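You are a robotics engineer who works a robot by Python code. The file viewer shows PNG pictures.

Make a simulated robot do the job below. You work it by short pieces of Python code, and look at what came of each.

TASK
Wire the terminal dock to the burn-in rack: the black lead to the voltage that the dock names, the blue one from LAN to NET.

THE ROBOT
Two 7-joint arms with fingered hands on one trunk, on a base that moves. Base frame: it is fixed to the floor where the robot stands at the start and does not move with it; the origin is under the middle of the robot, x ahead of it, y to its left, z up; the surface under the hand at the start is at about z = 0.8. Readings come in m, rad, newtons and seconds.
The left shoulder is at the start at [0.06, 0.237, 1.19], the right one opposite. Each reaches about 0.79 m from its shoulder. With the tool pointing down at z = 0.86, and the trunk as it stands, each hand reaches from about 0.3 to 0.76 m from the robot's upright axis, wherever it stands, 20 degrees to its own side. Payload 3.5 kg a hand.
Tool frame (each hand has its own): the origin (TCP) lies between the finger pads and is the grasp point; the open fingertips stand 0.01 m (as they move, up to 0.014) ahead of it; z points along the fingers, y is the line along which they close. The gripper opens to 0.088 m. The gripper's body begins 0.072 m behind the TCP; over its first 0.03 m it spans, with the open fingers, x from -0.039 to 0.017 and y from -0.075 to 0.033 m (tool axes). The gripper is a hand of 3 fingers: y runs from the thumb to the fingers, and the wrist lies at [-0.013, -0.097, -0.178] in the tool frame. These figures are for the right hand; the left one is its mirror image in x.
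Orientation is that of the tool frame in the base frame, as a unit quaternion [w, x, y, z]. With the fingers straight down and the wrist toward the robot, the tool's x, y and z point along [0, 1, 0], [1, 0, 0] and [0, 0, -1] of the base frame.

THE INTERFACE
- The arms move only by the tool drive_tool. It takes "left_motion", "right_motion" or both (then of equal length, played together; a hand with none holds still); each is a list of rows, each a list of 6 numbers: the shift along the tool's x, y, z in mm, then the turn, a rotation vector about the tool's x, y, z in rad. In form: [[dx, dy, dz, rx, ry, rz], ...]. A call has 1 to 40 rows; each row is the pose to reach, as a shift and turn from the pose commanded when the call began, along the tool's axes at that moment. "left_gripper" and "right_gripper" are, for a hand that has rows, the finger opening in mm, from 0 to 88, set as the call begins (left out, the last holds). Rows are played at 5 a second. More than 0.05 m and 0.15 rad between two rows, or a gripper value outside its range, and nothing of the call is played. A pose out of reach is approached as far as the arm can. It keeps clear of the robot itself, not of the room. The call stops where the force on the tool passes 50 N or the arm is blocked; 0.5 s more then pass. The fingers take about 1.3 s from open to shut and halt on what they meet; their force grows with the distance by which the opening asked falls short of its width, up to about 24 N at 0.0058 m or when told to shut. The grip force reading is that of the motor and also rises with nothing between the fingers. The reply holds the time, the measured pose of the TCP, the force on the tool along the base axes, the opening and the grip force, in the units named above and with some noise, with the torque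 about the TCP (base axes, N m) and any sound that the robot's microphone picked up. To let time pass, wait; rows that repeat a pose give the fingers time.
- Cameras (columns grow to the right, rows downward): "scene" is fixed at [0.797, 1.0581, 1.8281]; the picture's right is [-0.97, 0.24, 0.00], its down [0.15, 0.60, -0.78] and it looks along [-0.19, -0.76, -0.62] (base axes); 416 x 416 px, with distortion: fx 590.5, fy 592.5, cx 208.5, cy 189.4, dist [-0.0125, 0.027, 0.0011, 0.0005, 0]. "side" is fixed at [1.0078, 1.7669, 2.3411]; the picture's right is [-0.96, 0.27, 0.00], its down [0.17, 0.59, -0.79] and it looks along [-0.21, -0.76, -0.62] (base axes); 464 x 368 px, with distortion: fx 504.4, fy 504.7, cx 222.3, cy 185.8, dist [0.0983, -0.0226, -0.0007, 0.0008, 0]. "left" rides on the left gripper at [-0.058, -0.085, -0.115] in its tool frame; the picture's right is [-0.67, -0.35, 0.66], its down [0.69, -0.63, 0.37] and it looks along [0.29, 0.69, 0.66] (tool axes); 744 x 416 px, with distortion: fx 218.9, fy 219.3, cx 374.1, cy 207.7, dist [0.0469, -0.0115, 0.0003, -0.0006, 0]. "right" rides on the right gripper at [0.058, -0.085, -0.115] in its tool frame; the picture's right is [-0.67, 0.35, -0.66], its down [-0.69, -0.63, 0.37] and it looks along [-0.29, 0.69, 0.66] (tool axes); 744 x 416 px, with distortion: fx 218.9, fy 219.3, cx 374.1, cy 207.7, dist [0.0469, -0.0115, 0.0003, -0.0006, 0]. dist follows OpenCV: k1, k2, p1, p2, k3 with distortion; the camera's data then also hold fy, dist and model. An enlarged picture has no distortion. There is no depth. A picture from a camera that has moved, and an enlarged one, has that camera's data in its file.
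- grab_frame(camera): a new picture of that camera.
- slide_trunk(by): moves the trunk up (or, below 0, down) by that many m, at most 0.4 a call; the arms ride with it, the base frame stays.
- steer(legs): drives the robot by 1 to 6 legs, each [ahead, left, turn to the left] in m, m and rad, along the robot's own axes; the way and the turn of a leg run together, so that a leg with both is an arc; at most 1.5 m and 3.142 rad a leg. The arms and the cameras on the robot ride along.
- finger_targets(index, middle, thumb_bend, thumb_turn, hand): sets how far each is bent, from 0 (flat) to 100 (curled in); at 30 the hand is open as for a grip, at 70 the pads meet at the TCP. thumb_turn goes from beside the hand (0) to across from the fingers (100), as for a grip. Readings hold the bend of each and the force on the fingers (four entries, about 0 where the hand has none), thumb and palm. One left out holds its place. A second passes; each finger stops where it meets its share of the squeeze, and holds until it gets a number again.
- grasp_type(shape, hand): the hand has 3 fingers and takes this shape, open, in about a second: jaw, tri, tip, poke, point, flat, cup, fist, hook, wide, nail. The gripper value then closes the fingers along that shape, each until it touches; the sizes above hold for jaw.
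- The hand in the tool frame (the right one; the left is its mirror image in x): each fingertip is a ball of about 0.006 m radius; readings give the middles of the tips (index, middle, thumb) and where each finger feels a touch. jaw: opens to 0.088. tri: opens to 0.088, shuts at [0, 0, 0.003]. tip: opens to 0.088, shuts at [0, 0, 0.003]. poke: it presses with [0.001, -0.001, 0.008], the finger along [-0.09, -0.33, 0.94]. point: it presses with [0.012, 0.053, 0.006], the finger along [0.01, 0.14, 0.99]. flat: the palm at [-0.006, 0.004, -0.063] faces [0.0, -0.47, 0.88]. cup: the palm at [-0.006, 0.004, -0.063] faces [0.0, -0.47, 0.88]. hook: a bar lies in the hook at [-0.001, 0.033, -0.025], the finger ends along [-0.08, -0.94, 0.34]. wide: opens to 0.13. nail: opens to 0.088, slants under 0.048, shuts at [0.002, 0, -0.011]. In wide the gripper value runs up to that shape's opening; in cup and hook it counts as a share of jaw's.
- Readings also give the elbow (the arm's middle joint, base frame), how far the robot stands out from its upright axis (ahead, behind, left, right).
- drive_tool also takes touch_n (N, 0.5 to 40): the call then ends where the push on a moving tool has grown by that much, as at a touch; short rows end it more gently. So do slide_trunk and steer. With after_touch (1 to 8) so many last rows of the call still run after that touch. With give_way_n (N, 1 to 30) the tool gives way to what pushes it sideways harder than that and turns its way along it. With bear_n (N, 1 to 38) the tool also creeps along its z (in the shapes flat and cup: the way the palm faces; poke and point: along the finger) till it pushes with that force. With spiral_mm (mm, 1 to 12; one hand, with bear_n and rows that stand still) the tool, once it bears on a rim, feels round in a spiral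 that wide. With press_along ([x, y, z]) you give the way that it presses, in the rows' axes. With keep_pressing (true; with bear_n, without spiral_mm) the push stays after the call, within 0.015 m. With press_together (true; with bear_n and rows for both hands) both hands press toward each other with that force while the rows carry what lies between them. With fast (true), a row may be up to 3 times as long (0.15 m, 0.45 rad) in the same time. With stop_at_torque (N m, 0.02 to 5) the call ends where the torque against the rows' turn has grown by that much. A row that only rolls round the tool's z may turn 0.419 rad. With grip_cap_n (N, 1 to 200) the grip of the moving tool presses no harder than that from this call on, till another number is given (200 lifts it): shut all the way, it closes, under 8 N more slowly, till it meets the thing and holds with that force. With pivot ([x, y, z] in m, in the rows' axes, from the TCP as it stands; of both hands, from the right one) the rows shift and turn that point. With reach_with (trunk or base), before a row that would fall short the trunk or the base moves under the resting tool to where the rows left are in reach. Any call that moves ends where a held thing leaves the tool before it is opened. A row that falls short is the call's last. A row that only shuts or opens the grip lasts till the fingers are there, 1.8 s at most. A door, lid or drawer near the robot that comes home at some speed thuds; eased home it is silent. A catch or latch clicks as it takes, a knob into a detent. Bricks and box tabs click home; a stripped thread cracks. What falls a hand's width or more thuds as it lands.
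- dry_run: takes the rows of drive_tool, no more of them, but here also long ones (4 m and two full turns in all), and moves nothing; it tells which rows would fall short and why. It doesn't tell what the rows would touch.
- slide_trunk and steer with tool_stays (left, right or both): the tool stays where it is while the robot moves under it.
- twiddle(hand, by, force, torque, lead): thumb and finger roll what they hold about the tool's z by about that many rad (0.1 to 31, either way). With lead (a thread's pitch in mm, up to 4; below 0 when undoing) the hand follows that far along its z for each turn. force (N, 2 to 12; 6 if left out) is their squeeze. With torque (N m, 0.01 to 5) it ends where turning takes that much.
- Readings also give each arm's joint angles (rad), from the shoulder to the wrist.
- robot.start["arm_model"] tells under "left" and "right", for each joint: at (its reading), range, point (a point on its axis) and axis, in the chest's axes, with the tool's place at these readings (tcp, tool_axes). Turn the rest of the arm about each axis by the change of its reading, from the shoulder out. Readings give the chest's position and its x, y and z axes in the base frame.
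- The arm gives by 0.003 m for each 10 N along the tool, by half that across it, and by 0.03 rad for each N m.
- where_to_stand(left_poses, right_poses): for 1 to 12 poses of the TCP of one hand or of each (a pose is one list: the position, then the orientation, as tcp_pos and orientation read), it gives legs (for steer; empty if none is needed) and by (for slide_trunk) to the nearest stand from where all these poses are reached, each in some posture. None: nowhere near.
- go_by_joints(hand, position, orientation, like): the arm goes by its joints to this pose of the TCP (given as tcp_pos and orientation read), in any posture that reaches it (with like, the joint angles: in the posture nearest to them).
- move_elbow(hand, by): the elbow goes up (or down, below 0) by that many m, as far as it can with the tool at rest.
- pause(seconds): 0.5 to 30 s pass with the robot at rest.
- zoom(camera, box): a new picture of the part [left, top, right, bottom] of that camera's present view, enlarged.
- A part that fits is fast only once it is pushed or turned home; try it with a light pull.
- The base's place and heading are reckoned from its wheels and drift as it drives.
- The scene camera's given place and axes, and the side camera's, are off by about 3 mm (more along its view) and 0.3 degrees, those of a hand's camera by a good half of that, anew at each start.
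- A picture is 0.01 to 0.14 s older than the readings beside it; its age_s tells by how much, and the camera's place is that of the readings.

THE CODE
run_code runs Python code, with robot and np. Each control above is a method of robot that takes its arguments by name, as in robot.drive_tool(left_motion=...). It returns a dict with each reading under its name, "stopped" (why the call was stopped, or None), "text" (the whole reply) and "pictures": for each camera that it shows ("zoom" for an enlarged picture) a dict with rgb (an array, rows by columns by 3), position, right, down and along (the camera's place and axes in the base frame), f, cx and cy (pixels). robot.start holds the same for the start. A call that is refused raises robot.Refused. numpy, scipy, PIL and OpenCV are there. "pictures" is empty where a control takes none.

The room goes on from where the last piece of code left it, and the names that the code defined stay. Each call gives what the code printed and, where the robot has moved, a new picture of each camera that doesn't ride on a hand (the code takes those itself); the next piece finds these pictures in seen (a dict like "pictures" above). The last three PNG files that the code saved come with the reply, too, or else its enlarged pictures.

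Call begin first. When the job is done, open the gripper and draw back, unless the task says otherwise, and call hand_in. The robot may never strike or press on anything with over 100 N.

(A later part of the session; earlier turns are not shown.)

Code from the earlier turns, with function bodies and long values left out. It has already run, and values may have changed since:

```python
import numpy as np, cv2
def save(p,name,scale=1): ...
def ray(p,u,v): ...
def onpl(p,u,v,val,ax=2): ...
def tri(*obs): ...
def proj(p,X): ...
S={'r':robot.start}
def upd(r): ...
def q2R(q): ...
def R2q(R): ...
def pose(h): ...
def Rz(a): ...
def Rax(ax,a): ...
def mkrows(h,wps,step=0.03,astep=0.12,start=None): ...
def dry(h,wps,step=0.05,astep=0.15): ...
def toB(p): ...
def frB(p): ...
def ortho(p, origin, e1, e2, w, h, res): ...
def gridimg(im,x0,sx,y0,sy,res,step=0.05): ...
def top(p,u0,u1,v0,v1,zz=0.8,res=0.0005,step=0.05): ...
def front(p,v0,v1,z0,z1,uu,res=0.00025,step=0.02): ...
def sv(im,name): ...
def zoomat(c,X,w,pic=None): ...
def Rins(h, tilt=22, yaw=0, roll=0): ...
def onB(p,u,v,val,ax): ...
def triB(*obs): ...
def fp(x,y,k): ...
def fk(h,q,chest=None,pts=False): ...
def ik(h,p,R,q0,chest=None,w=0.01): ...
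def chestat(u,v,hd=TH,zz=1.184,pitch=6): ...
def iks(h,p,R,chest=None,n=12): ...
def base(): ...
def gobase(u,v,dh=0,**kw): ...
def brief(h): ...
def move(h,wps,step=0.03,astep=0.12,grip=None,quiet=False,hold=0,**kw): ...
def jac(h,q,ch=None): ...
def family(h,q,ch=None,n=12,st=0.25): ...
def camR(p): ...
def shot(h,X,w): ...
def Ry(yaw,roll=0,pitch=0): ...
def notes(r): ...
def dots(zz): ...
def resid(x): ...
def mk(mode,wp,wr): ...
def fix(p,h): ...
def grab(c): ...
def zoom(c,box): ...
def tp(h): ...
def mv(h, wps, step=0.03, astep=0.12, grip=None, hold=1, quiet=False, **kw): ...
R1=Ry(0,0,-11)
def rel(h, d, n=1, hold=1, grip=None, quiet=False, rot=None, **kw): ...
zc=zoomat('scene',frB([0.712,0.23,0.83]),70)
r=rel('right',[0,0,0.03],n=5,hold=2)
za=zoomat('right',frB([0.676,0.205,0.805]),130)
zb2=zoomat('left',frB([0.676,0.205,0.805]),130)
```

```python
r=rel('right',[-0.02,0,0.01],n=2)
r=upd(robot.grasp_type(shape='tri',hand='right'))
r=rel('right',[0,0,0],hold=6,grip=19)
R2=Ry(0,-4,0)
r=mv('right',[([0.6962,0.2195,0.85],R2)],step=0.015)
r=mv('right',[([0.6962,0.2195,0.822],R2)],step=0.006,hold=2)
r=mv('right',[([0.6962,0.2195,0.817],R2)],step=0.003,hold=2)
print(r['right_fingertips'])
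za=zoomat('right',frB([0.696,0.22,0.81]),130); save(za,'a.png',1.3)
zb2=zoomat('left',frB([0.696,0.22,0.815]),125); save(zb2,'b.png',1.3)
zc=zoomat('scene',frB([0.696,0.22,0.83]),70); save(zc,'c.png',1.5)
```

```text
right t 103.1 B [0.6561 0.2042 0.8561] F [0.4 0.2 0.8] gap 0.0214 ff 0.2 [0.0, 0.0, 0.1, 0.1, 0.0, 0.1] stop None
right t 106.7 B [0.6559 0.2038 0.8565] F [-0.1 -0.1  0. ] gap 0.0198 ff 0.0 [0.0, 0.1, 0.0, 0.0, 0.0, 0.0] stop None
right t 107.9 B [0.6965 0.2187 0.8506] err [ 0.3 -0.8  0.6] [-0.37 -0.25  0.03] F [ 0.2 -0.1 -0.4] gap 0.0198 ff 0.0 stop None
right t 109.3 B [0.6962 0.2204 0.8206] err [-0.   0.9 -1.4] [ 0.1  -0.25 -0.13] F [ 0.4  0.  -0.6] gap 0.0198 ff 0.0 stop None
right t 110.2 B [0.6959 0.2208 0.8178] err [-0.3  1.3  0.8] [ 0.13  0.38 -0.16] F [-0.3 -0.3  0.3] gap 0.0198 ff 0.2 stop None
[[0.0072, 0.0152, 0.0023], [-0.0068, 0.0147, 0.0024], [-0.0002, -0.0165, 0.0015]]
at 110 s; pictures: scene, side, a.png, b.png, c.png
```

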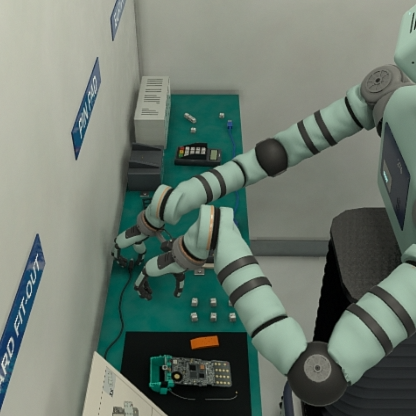

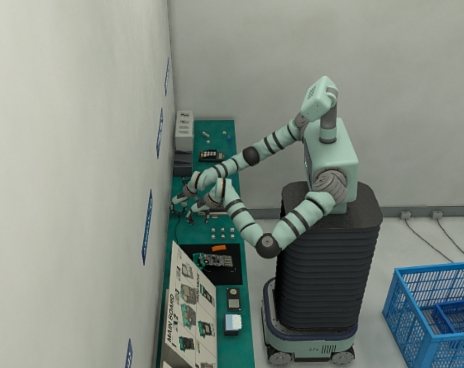

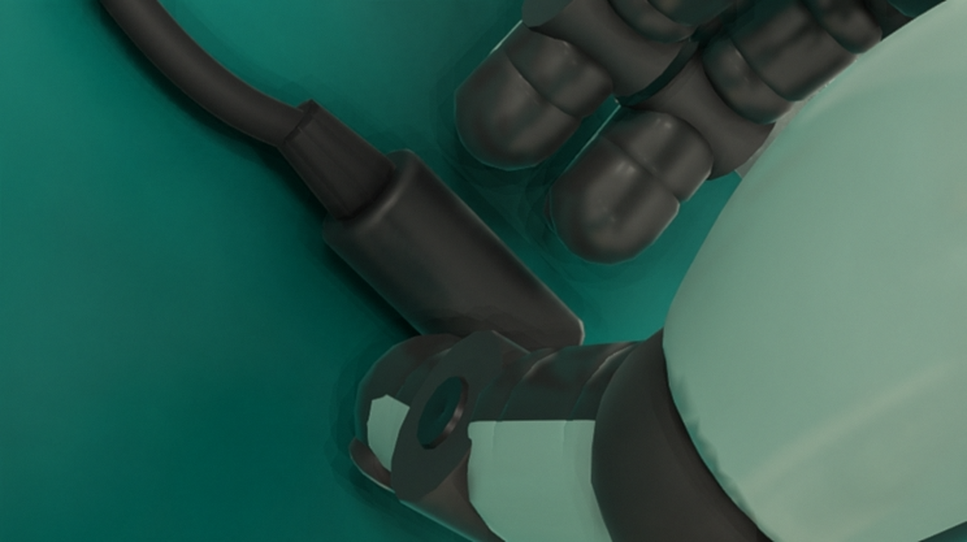

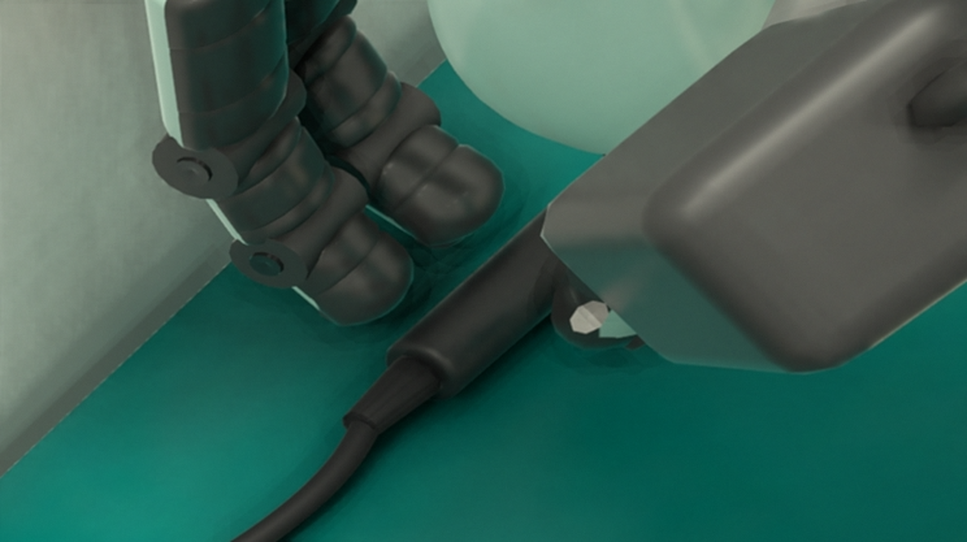

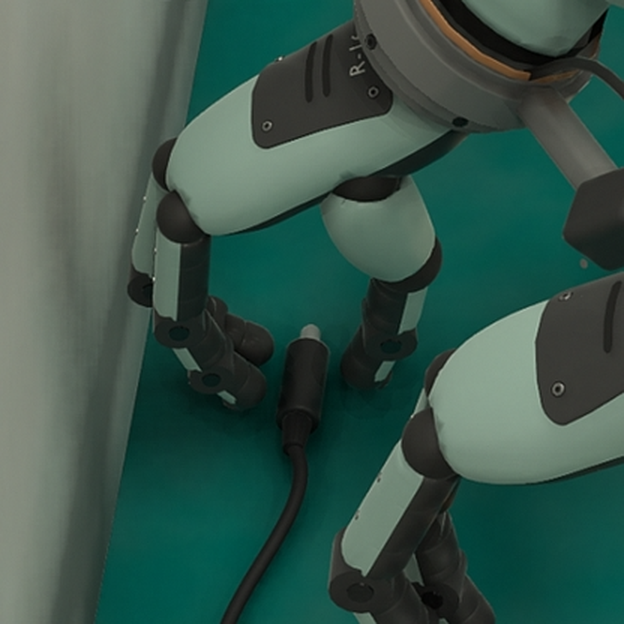

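```python
r=rel('right',[0,0,-0.010],n=7,hold=0,touch_n=3)
r=rel('right',[0,0,0],hold=4,bear_n=4)
r=rel('right',[0,0,0],hold=8,grip=0,grip_cap_n=10,bear_n=4)
print(r['right_fingertips'])
za=zoomat('right',frB([0.696,0.22,0.81]),130); save(za,'a.png',1.3)
zc=zoomat('scene',frB([0.696,0.22,0.82]),70); save(zc,'c.png',1.5)
```

```text
right t 112.1 B [0.697  0.22   0.8108] F [0.1 0.2 1.3] gap 0.0199 ff 0.0 [0.2, 0.0, 0.1, 0.1, 0.0, 0.0] stop stopped in row 7 (right hand): the force on the tool changed by as much as was asked; the commanded pose now lies on the row's line, as far along as the tool got
  >> stopped in row 7 (right hand): the force on the tool changed by as much as was asked; the commanded pose now lies on the row's line, as far along as the tool got
right t 113.5 B [0.6966 0.2204 0.8104] F [ 0.7 -0.3  3.6] gap 0.0207 ff 0.1 [1.4, 0.0, 0.0, 0.0, 1.6, 0.0] stop None
  >> right_touch: [[0.0108, 0.0171, 0.0099], -, [0.0027, -0.0194, 0.01]]
right t 115.9 B [0.6953 0.2221 0.8111] F [0.6 0.1 3.9] gap 0.0067 ff 10.1 [6.0, 5.5, 0.1, 0.0, 10.2, 0.0] stop None
  >> right_touch: [[0.008, 0.0054, 0.0044], [-0.0087, 0.0046, 0.0035], [-0.0001, -0.0073, 0.003]]
[[0.007, 0.0082, 0.0041], [-0.0081, 0.0073, 0.0025], [0.0005, -0.011, 0.002]]
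at 116 s; pictures: scene, side, a.png, c.png
```

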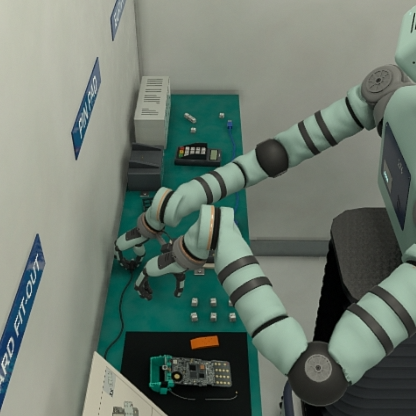

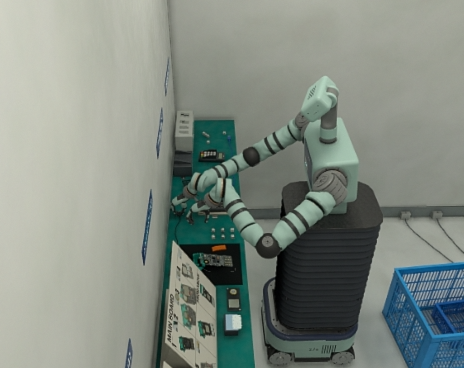

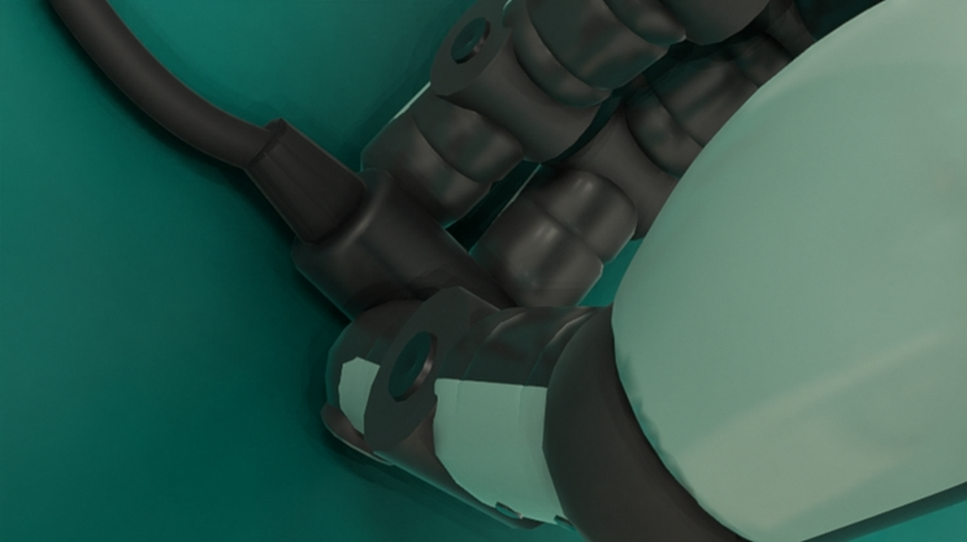

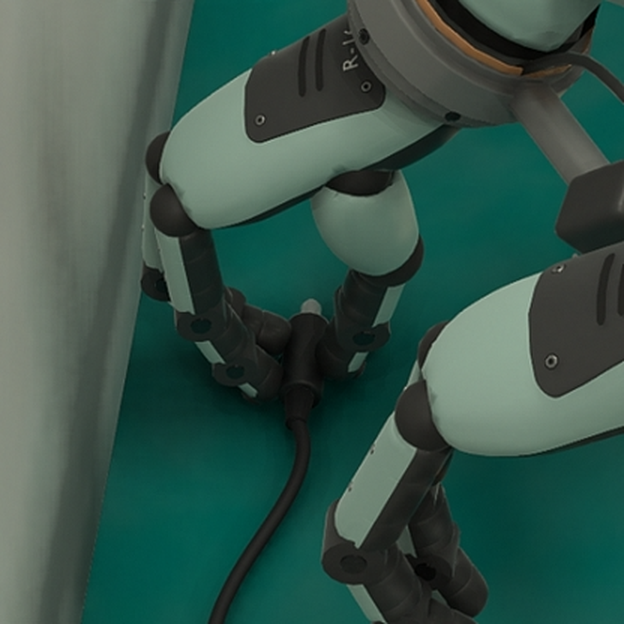

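```python
r=rel('right',[0,0,0.010],n=4,hold=2)
ims=[]
def gz(h):
    p,R=tp(h); return zoomat(h,p,125)
ims.append(gz('right')['rgb'])
r=upd(robot.pause(seconds=15)); print(r['right_finger_gap'],r['right_finger forces']); notes(r)
ims.append(gz('right')['rgb'])
r=rel('right',[0,0,0],hold=6,grip=0,grip_cap_n=20)
ims.append(gz('right')['rgb'])
r=upd(robot.pause(seconds=15)); print(r['right_finger_gap'],r['right_finger forces']); notes(r)
ims.append(gz('right')['rgb'])
sv(np.vstack([np.hstack(ims[:2]),np.hstack(ims[2:])]),'a.png')
```

```text
right t 117.4 B [0.6964 0.2204 0.8186] F [-0.2  0.  -0. ] gap 0.0067 ff 10.2 [4.9, 4.7, 0.0, 0.1, 9.5, 0.0] stop None
  >> right_touch: [[0.0072, 0.0042, 0.0034], [-0.0081, 0.0034, 0.0039], [0.0006, -0.0068, 0.0029]]
0.0037 [4.0, 5.3, 0.0, 0.1, 9.5, 0.1]
  >> right_touch: [[0.0079, 0.0051, 0.0039], [-0.0076, 0.0032, 0.0037], [-0.001, -0.0073, 0.0044]]
right t 133.8 B [0.6958 0.2219 0.8216] F [-0.  -0.2 -0.2] gap 0.0 ff 17.7 [0.0, 0.0, 0.0, 0.0, 8.7, 0.1] stop stopped in row 5 (right hand): the held thing left the tool; the commanded pose is now the measured one
  >> right_touch: [-, -, [0.0019, -0.0035, 0.0067]]
  >> stopped in row 5 (right hand): the held thing left the tool; the commanded pose is now the measured one
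0.0 [0.0, 0.0, 0.0, 0.0, 0.0, 0.1]
at 149 s; pictures: scene, side, a.png
```

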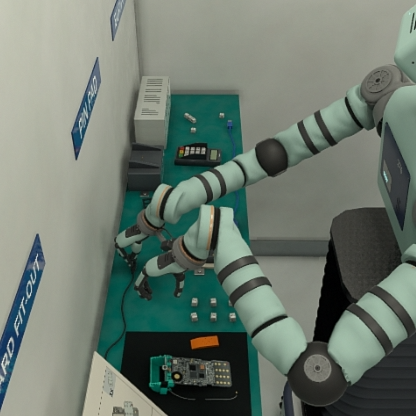

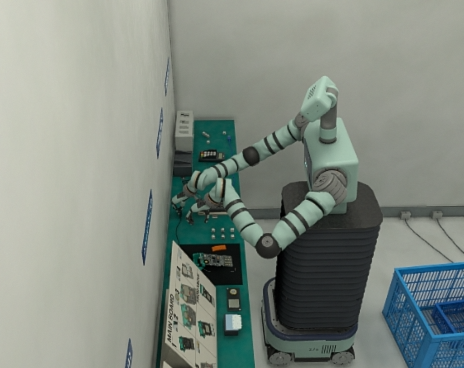

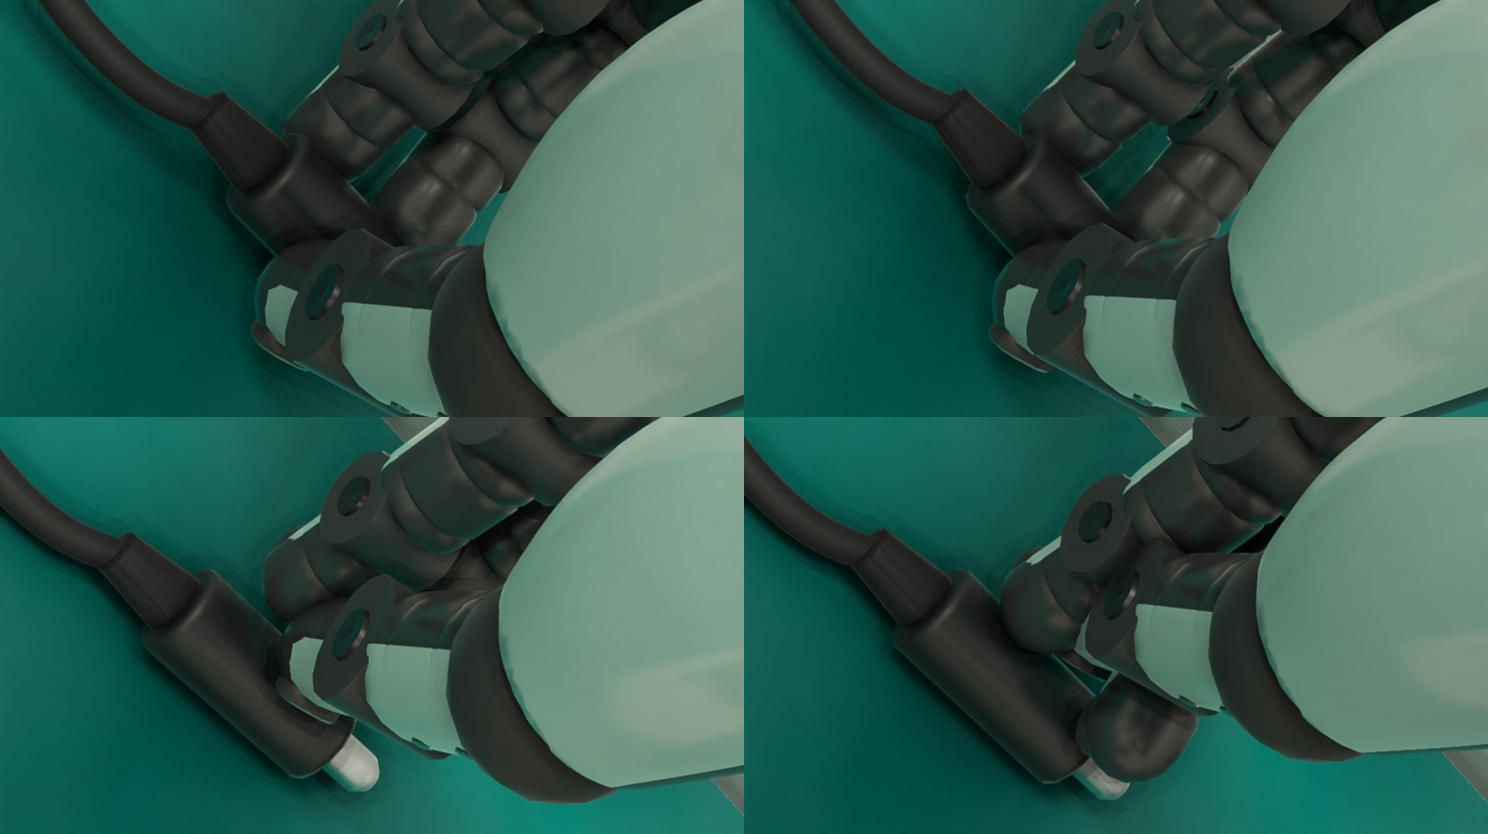

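```python
r=rel('right',[-0.03,0,0.04],n=4,grip=20)
r=upd(robot.grasp_type(shape='nail',hand='right'))
r=rel('right',[0,0,0],hold=6,grip=21)
print(r['right_fingertips'])
r=mv('right',[([0.68,0.215,0.84],Ry(0))],step=0.015,hold=2)
za=zoomat('right',frB([0.696,0.22,0.805]),130); save(za,'a.png',1.3)
zc=zoomat('scene',frB([0.696,0.22,0.82]),70); save(zc,'c.png',1.5)
sv(np.hstack([top(p,0.64,0.74,0.17,0.27,zz=0.806,res=0.0002,step=0.01) for p in (za,zc)]),'p.png')
```

```text
right t 152.3 B [0.6655 0.2193 0.8595] F [-0.3 -0.3 -0.6] gap 0.0171 ff 0.0 [0.0, 0.1, 0.0, 0.0, 0.0, 0.0] stop None
right t 156.1 B [0.6654 0.2193 0.8594] F [0. 0. 0.] gap 0.0223 ff 0.1 [0.0, 0.1, 0.0, 0.0, 0.0, 0.0] stop None
[[0.0017, 0.0172, -0.0115], [-0.0084, -0.0034, -0.0385], [0.0, -0.017, -0.0115]]
right t 157.3 B [0.68   0.2156 0.8403] err [-0.   0.6  0.3] [ 0.24  0.31 -0.1 ] F [ 0.1 -0.2 -0.1] gap 0.0223 ff 0.1 stop None
at 157 s; pictures: scene, side, a.png, c.png, p.png
```

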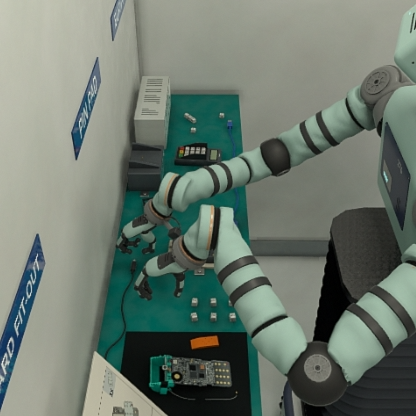

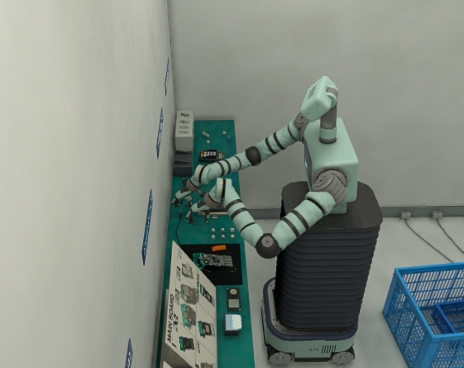

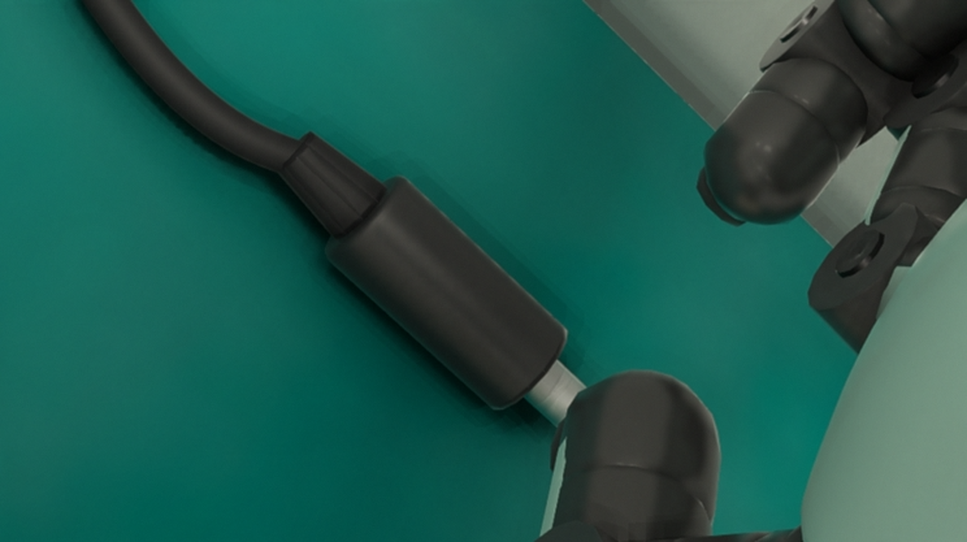

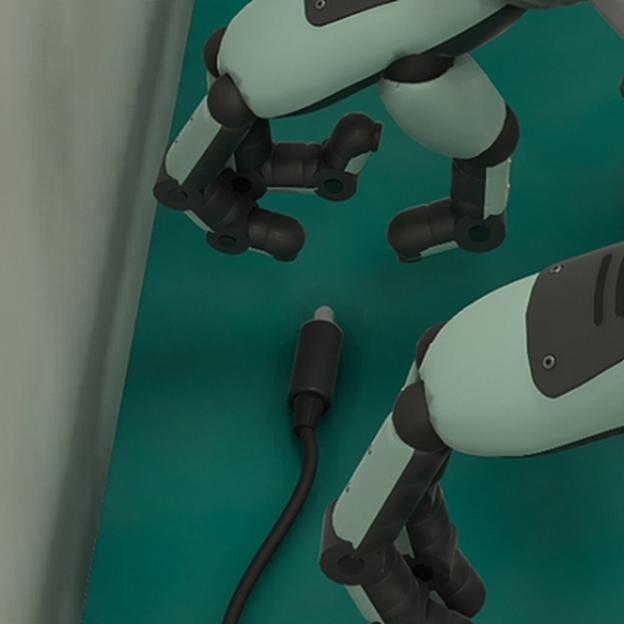

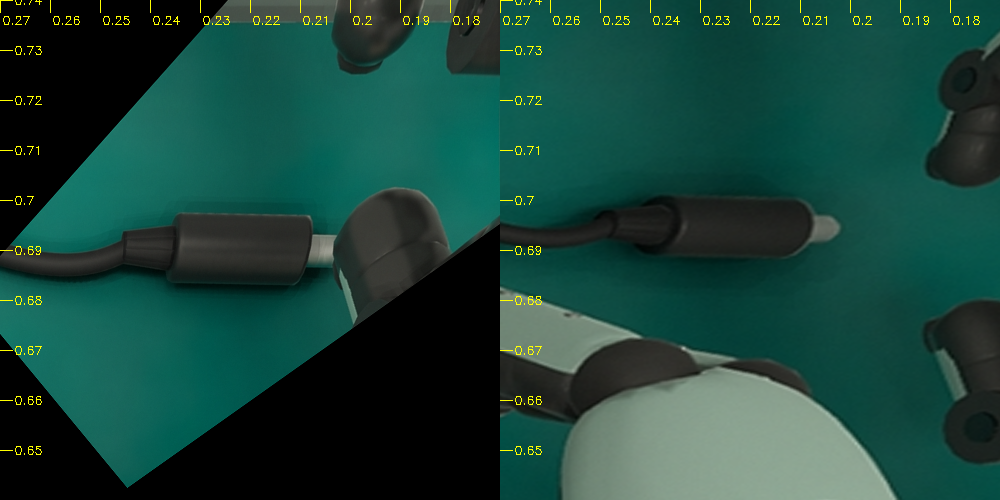

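```python
R2=Ry(0,-8,0)
def tcp_for(P,R,off): return np.array(P)-toB(R@np.array(off))
T=tcp_for([0.690,0.2255,0.8075],R2,[0.001,0,-0.0115]); print(T)
r=mv('right',[(T+[0,0,0.02],R2)],step=0.01,hold=2)
r=mv('right',[(T+[0,0,0.006],R2)],step=0.005,hold=2)
ims=[gz('right')['rgb']]
r=rel('right',[0,0,-0.010],n=7,hold=0,touch_n=3)
r=rel('right',[0,0,0],hold=3,bear_n=3)
r=rel('right',[0,0,0],hold=8,grip=0,grip_cap_n=5,bear_n=3)
print(r['right_fingertips'])
ims.append(gz('right')['rgb'])
r=rel('right',[0,0,0.012],n=3,hold=2)
ims.append(gz('right')['rgb'])
if not r['stopped']:
    r=upd(robot.pause(seconds=15)); print(r['right_finger_gap'],r['right_finger forces'],r['right_fingertips']); notes(r)
ims.append(gz('right')['rgb'])
sv(np.vstack([np.hstack(ims[:2]),np.hstack(ims[2:])]),'a.png')
zc=zoomat('scene',frB([0.69,0.22,0.82]),70); save(zc,'c.png',1.5)
```

```text
[0.69   0.2229 0.7963]
right t 158.3 B [0.6908 0.2226 0.8151] err [ 0.8 -0.3 -1.1] [-0.32 -0.05 -0.14] F [ 0.4 -0.1 -0.2] gap 0.0223 ff 0.0 stop None
right t 159.4 B [0.6905 0.2239 0.8026] err [0.5 1.  0.3] [ 0.06 -0.07  0.46] F [-0.5  0.   0.1] gap 0.0223 ff 0.0 stop None
right t 161.4 B [0.6905 0.2234 0.7969] F [0.6 1.1 1.2] gap 0.0212 ff 0.0 [1.7, 0.0, 0.0, 0.0, 0.0, 0.1] stop stopped in row 7 (right hand): the force on the tool changed by as much as was asked; the commanded pose now lies on the row's line, as far along as the tool got
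  >> right_touch: [[0.005, 0.013, -0.0048], -, -]
  >> stopped in row 7 (right hand): the force on the tool changed by as much as was asked; the commanded pose now lies on the row's line, as far along as the tool got
right t 162.6 B [0.6901 0.2237 0.7975] F [1.  0.  3.5] gap 0.0204 ff 0.1 [2.9, 0.0, 0.0, 0.1, 0.0, 0.0] stop None
  >> right_touch: [[0.0046, 0.0136, -0.0037], -, -]
right t 165.2 B [0.6896 0.2245 0.7946] F [ 0.6 -0.2  2.5] gap 0.0081 ff 5.3 [6.3, 0.1, 0.1, 0.0, 4.1, 0.1] stop None
  >> right_touch: [[0.0043, 0.005, -0.0085], -, [0.0014, -0.0086, -0.0117]]
[[0.003, 0.008, -0.0107], [-0.0076, -0.003, -0.0468], [0.0014, -0.012, -0.0121]]
right t 166.3 B [0.6901 0.2245 0.8069] F [ 0.1  0.2 -0.1] gap 0.0078 ff 4.6 [3.8, 0.0, 0.0, 0.1, 3.7, 0.0] stop None
  >> right_touch: [[0.0032, 0.0033, -0.0103], -, [0.0019, -0.0066, -0.0113]]
0.0071 [4.1, 0.0, 0.0, 0.0, 3.8, 0.0] [[0.0034, 0.0081, -0.0099], [-0.0067, -0.0012, -0.0465], [0.0031, -0.0116, -0.0121]]
  >> right_touch: [[0.003, 0.004, -0.0101], -, [0.003, -0.0083, -0.0098]]
at 181 s; pictures: scene, side, a.png, c.png
```

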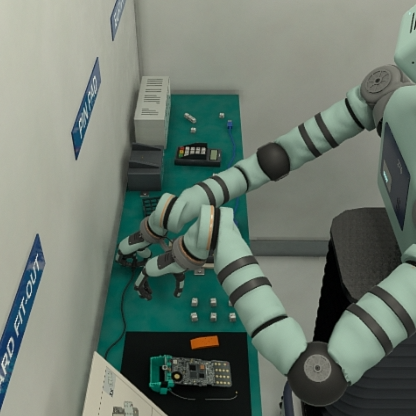

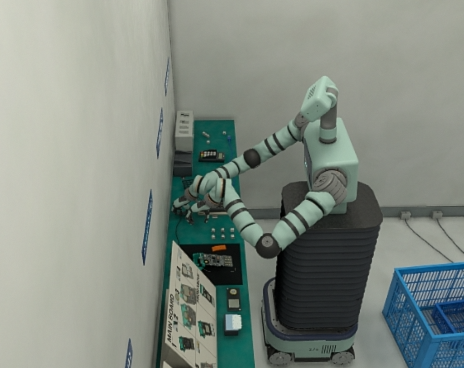

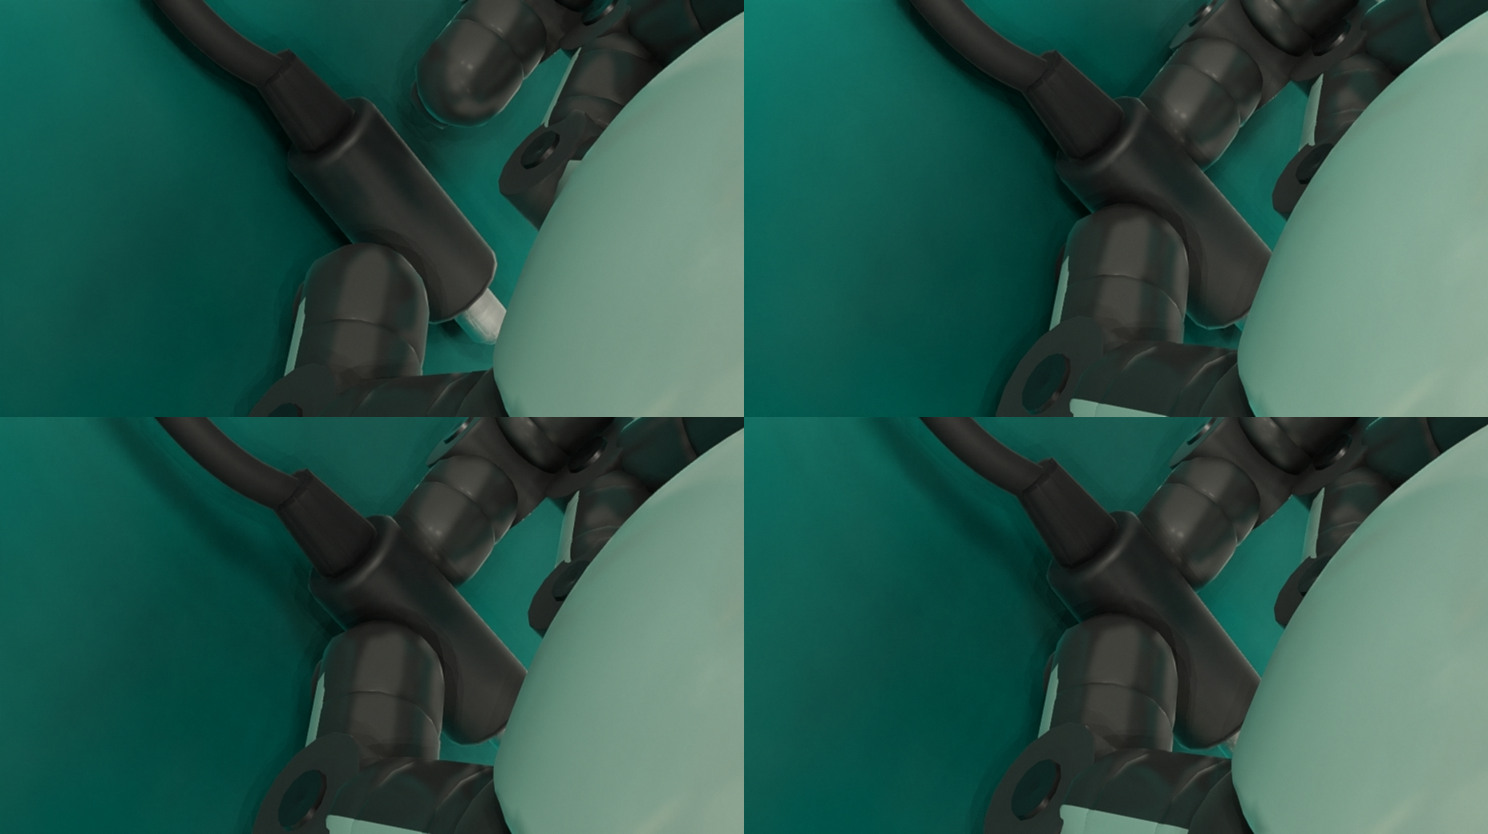

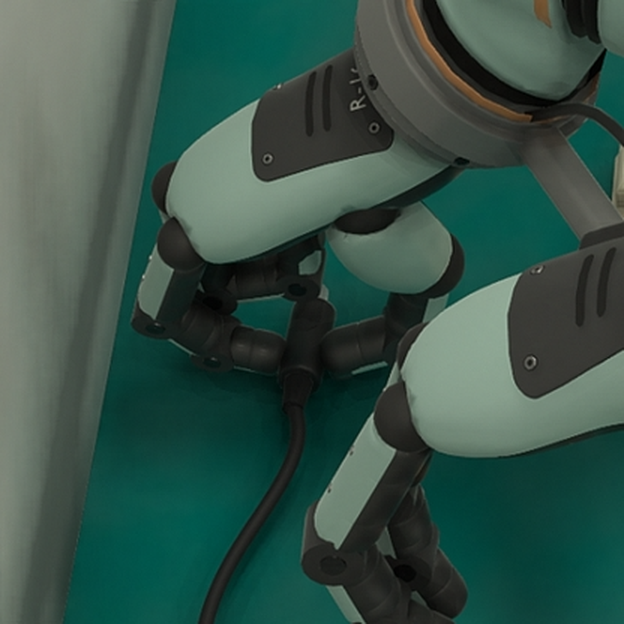

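```python
def st(h):
    r=S['r']; print(h,'gap',r[h+'_finger_gap'],'ff',r[h+'_finger_force'],r[h+'_finger forces'],r[h+'_fingertips'][0],r[h+'_fingertips'][2])
r=rel('right',[0,0,-0.014],n=7,hold=0,touch_n=2.5)
r=rel('right',[0,0,0],hold=6,grip=0,grip_cap_n=12)
st('right'); ims=[gz('right')['rgb']]
r=rel('right',[0,0,0.012],n=3,hold=2)
st('right'); ims.append(gz('right')['rgb'])
for i in range(2):
    if not r['stopped']:
        r=upd(robot.pause(seconds=12)); st('right'); notes(r)
    ims.append(gz('right')['rgb'])
sv(np.vstack([np.hstack(ims[:2]),np.hstack(ims[2:])]),'a.png')
zc=zoomat('scene',frB([0.69,0.22,0.82]),70); save(zc,'c.png',1.5)
```

```text
right t 183.2 B [0.6901 0.2226 0.7959] F [-0.7  1.   0.6] gap 0.0073 ff 5.2 [4.2, 0.1, 0.0, 0.0, 4.7, 0.0] stop stopped in row 7 (right hand): the force on the tool changed by as much as was asked; the commanded pose now lies on the row's line, as far along as the tool got
  >> right_touch: [[0.0029, 0.0038, -0.0106], -, [0.0034, -0.008, -0.0114]]
  >> stopped in row 7 (right hand): the force on the tool changed by as much as was asked; the commanded pose now lies on the row's line, as far along as the tool got
right t 184.7 B [0.6901 0.2224 0.7959] F [-0.5  0.1  0.6] gap 0.0067 ff 11.9 [10.4, 0.1, 0.0, 0.1, 10.6, 0.0] stop None
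  >> right_touch: [[0.0008, 0.0039, -0.0107], -, [0.0024, -0.008, -0.011]]
right gap 0.0067 ff 11.9 [10.4, 0.1, 0.0, 0.1, 10.6, 0.0] [0.0029, 0.008, -0.0109] [0.0019, -0.0105, -0.0116]
right t 185.8 B [0.6904 0.2238 0.8065] F [-0.  -0.4 -0.3] gap 0.0067 ff 11.9 [10.5, 0.0, 0.0, 0.0, 10.2, 0.1] stop None
  >> right_touch: [[0.0019, 0.0039, -0.0098], -, [0.0019, -0.0077, -0.0107]]
right gap 0.0067 ff 11.9 [10.5, 0.0, 0.0, 0.0, 10.2, 0.1] [0.0029, 0.008, -0.0109] [0.0019, -0.0105, -0.0116]
right gap 0.0055 ff 11.5 [10.9, 0.0, 0.0, 0.0, 10.7, 0.1] [0.0033, 0.0068, -0.0089] [0.0041, -0.0119, -0.0116]
  >> right_touch: [[0.003, 0.0036, -0.0096], -, [0.0035, -0.008, -0.01]]
right gap 0.0057 ff 11.4 [10.1, 0.1, 0.0, 0.0, 10.0, 0.0] [0.0028, 0.0076, -0.0112] [0.0041, -0.0119, -0.0116]
  >> right_touch: [[0.0037, 0.0042, -0.0103], -, [0.0047, -0.0074, -0.0116]]
at 210 s; pictures: scene, side, a.png, c.png
```

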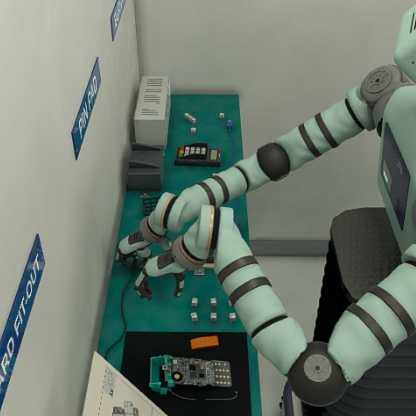

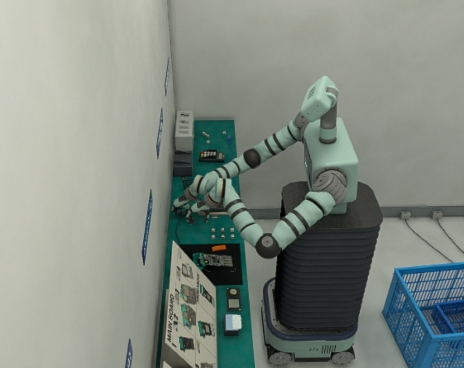

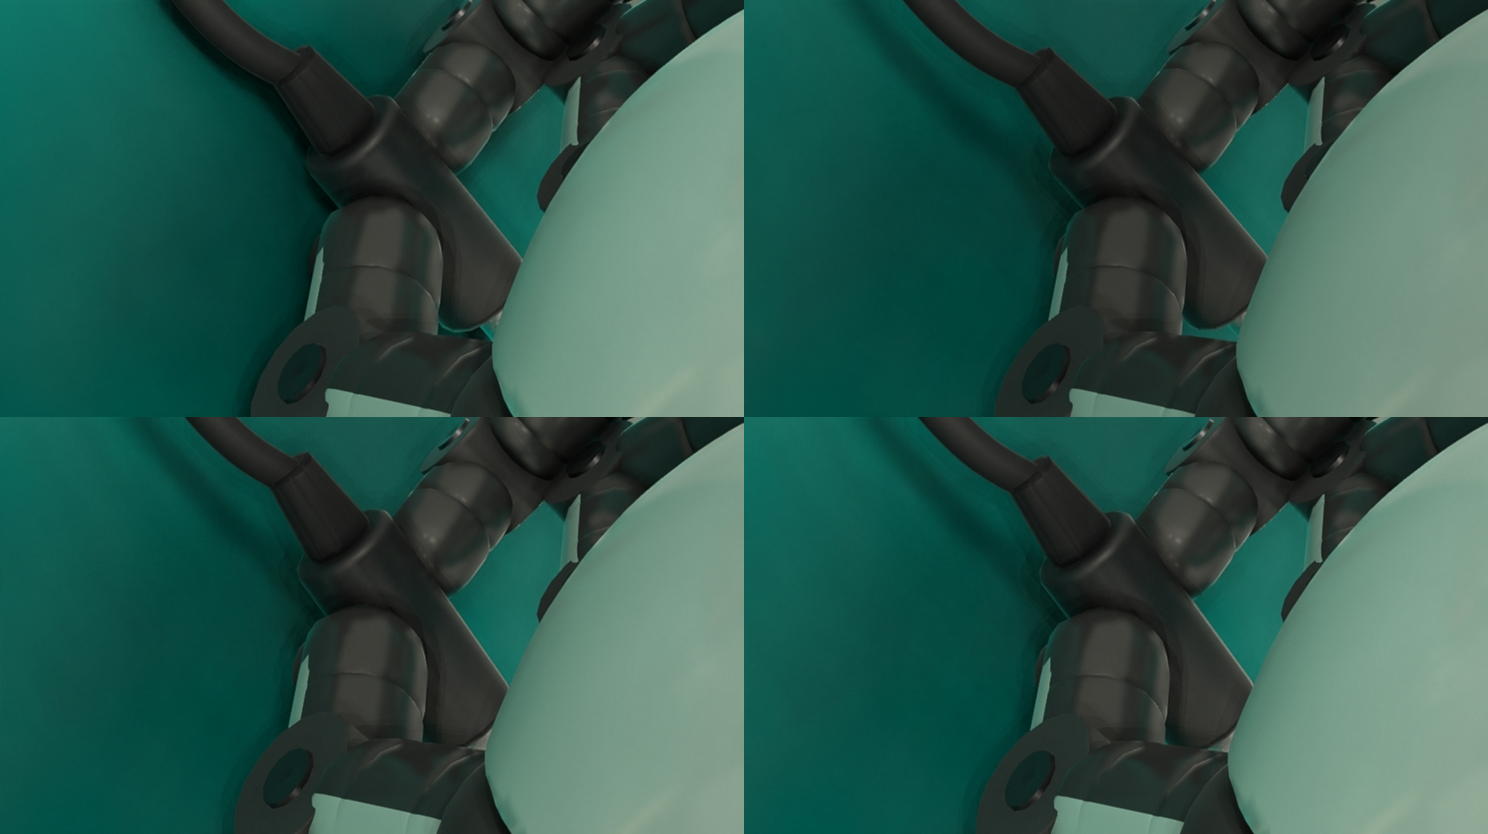

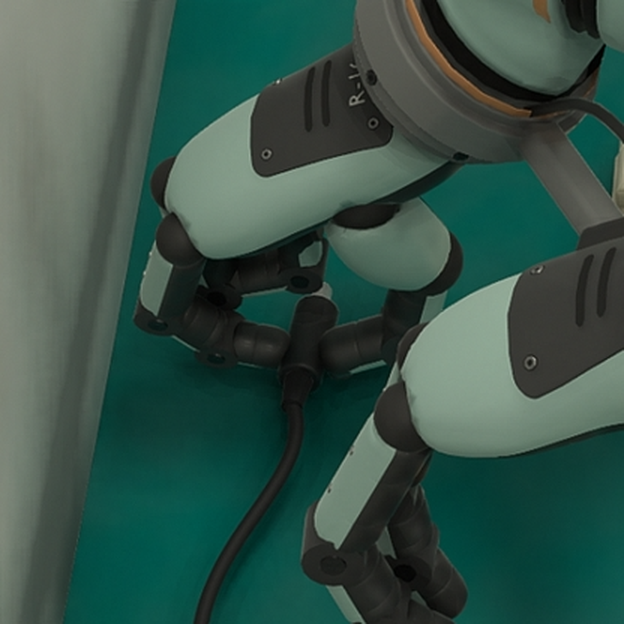

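```python
r=mv('right',[([0.685,0.215,0.84],R2),([0.665,0.12,0.86],R2)],step=0.012,grip=0,grip_cap_n=8)
st('right')
zc=zoom('scene',[80,200,260,380]); save(zc,'c.png',2)
pa=grab('right'); save(pa,'r.png',1.7)
```

```text
right t 212.7 B [0.6641 0.1185 0.8624] err [-0.9 -1.5  2.4] [ 0.19 -0.06 -0.05] F [-0.9 -0.2 -0.5] gap 0.0061 ff 8.2 stop None
  >> right_touch: [[0.0038, 0.004, -0.0102], -, [0.002, -0.0079, -0.0107]]
right gap 0.0061 ff 8.2 [7.0, 0.0, 0.0, 0.0, 6.9, 0.0] [0.0028, 0.0076, -0.0112] [0.0025, -0.0123, -0.0114]
at 213 s; pictures: scene, side, c.png, r.png
```

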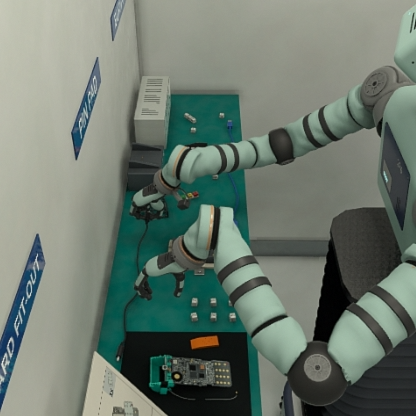

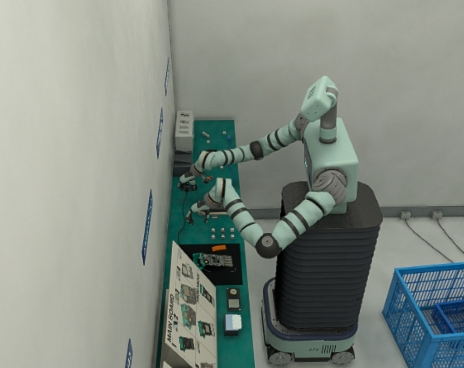

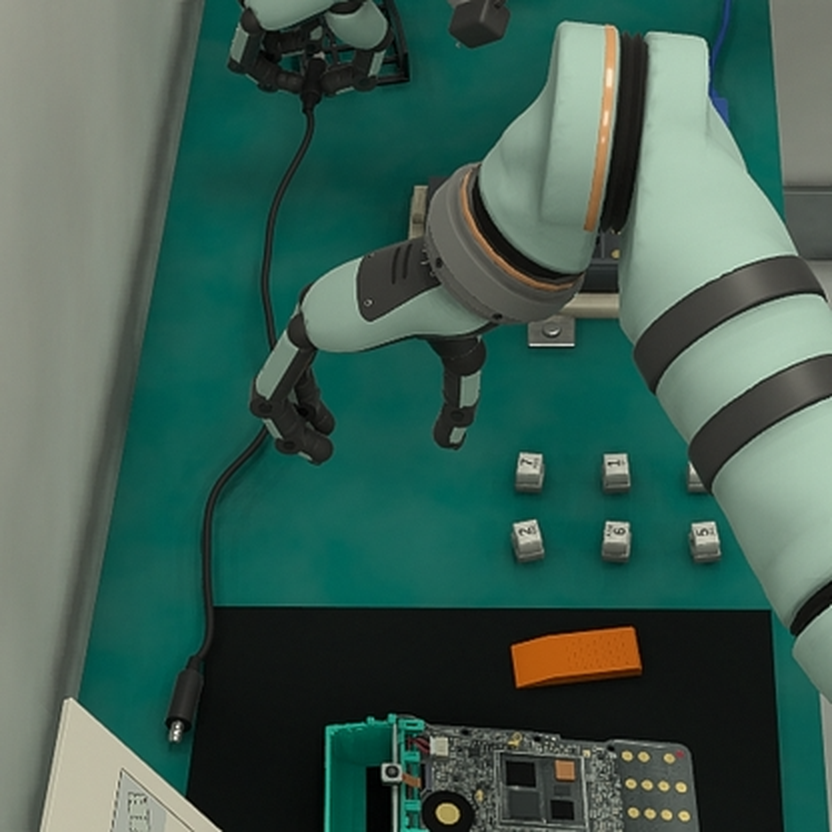

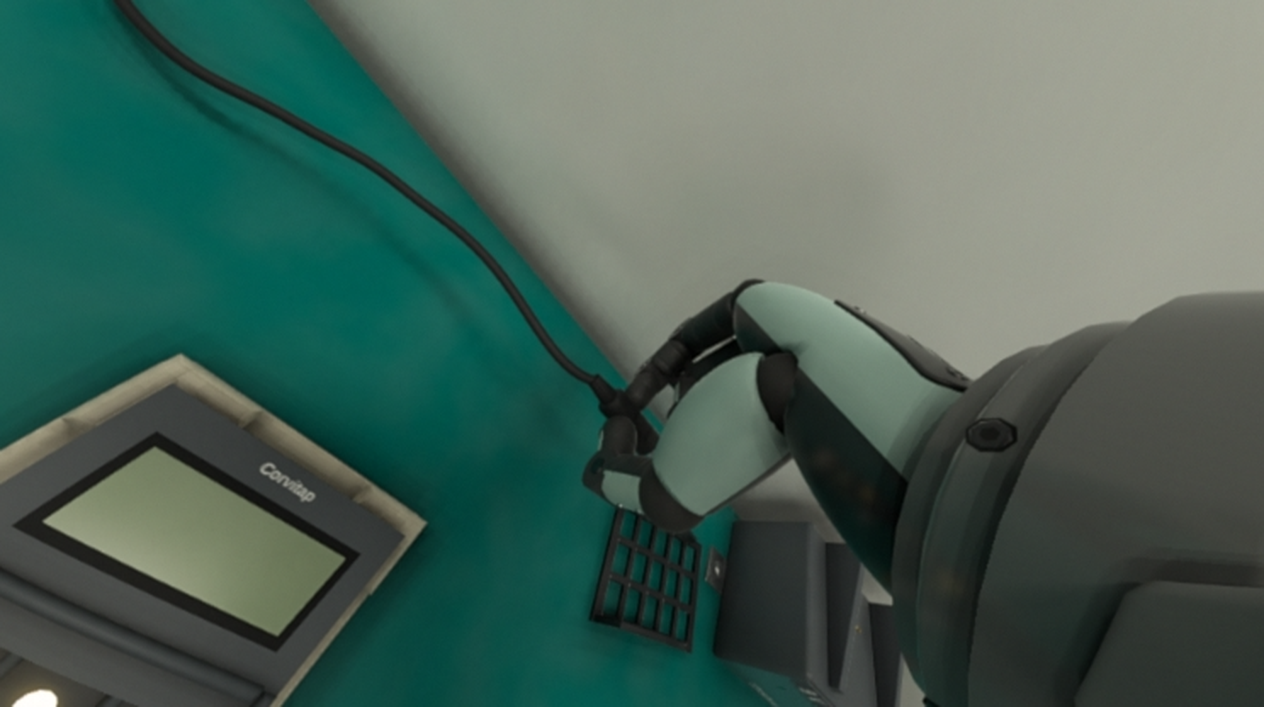

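```python
r=mv('right',[([0.645,0.005,0.865],R2)],step=0.012)
st('right')
r=upd(robot.grasp_type(shape='nail',hand='left'))
r=mv('left',[([0.66,0.37,0.86],Ry(0))],step=0.02,grip=21,hold=2)
st('left');st('right')
zc=zoom('scene',[80,180,260,360]); save(zc,'c.png',2)
pb=grab('left'); save(pb,'l.png',1.7)
zb2=zoomat('left',frB([0.69,0.36,0.805]),200)
sv(top(zb2,0.64,0.74,0.30,0.42,zz=0.806,res=0.0002,step=0.01),'p.png')
```

```text
right t 215.3 B [0.6435 0.0039 0.8644] err [-1.5 -1.1 -0.6] [-0.28 -0.15 -0.09] F [ 0.2 -0.  -0.8] gap 0.006 ff 8.4 stop None
  >> right_touch: [[0.0029, 0.0037, -0.0103], -, [0.0024, -0.0084, -0.011]]
right gap 0.006 ff 8.4 [7.2, 0.0, 0.0, 0.0, 6.9, 0.0] [0.0026, 0.0071, -0.0105] [0.0017, -0.0116, -0.0112]
left t 218.7 B [0.6614 0.3701 0.8592] err [ 1.4  0.1 -0.8] [-0.15 -0.04  0.13] F [ 0.  -0.1 -0.2] gap 0.0205 ff 0.1 stop None
  >> right_touch: [[0.0023, 0.0033, -0.0097], -, [0.002, -0.0084, -0.0109]]
left gap 0.0205 ff 0.1 [0.0, 0.1, 0.0, 0.0, 0.1, 0.0] [-0.0022, 0.0164, -0.0107] [-0.0008, -0.0168, -0.0117]
right gap 0.006 ff 8.1 [7.2, 0.0, 0.0, 0.1, 7.0, 0.0] [0.0026, 0.0071, -0.0105] [0.0017, -0.0116, -0.0112]
at 219 s; pictures: scene, side, c.png, l.png, p.png
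```

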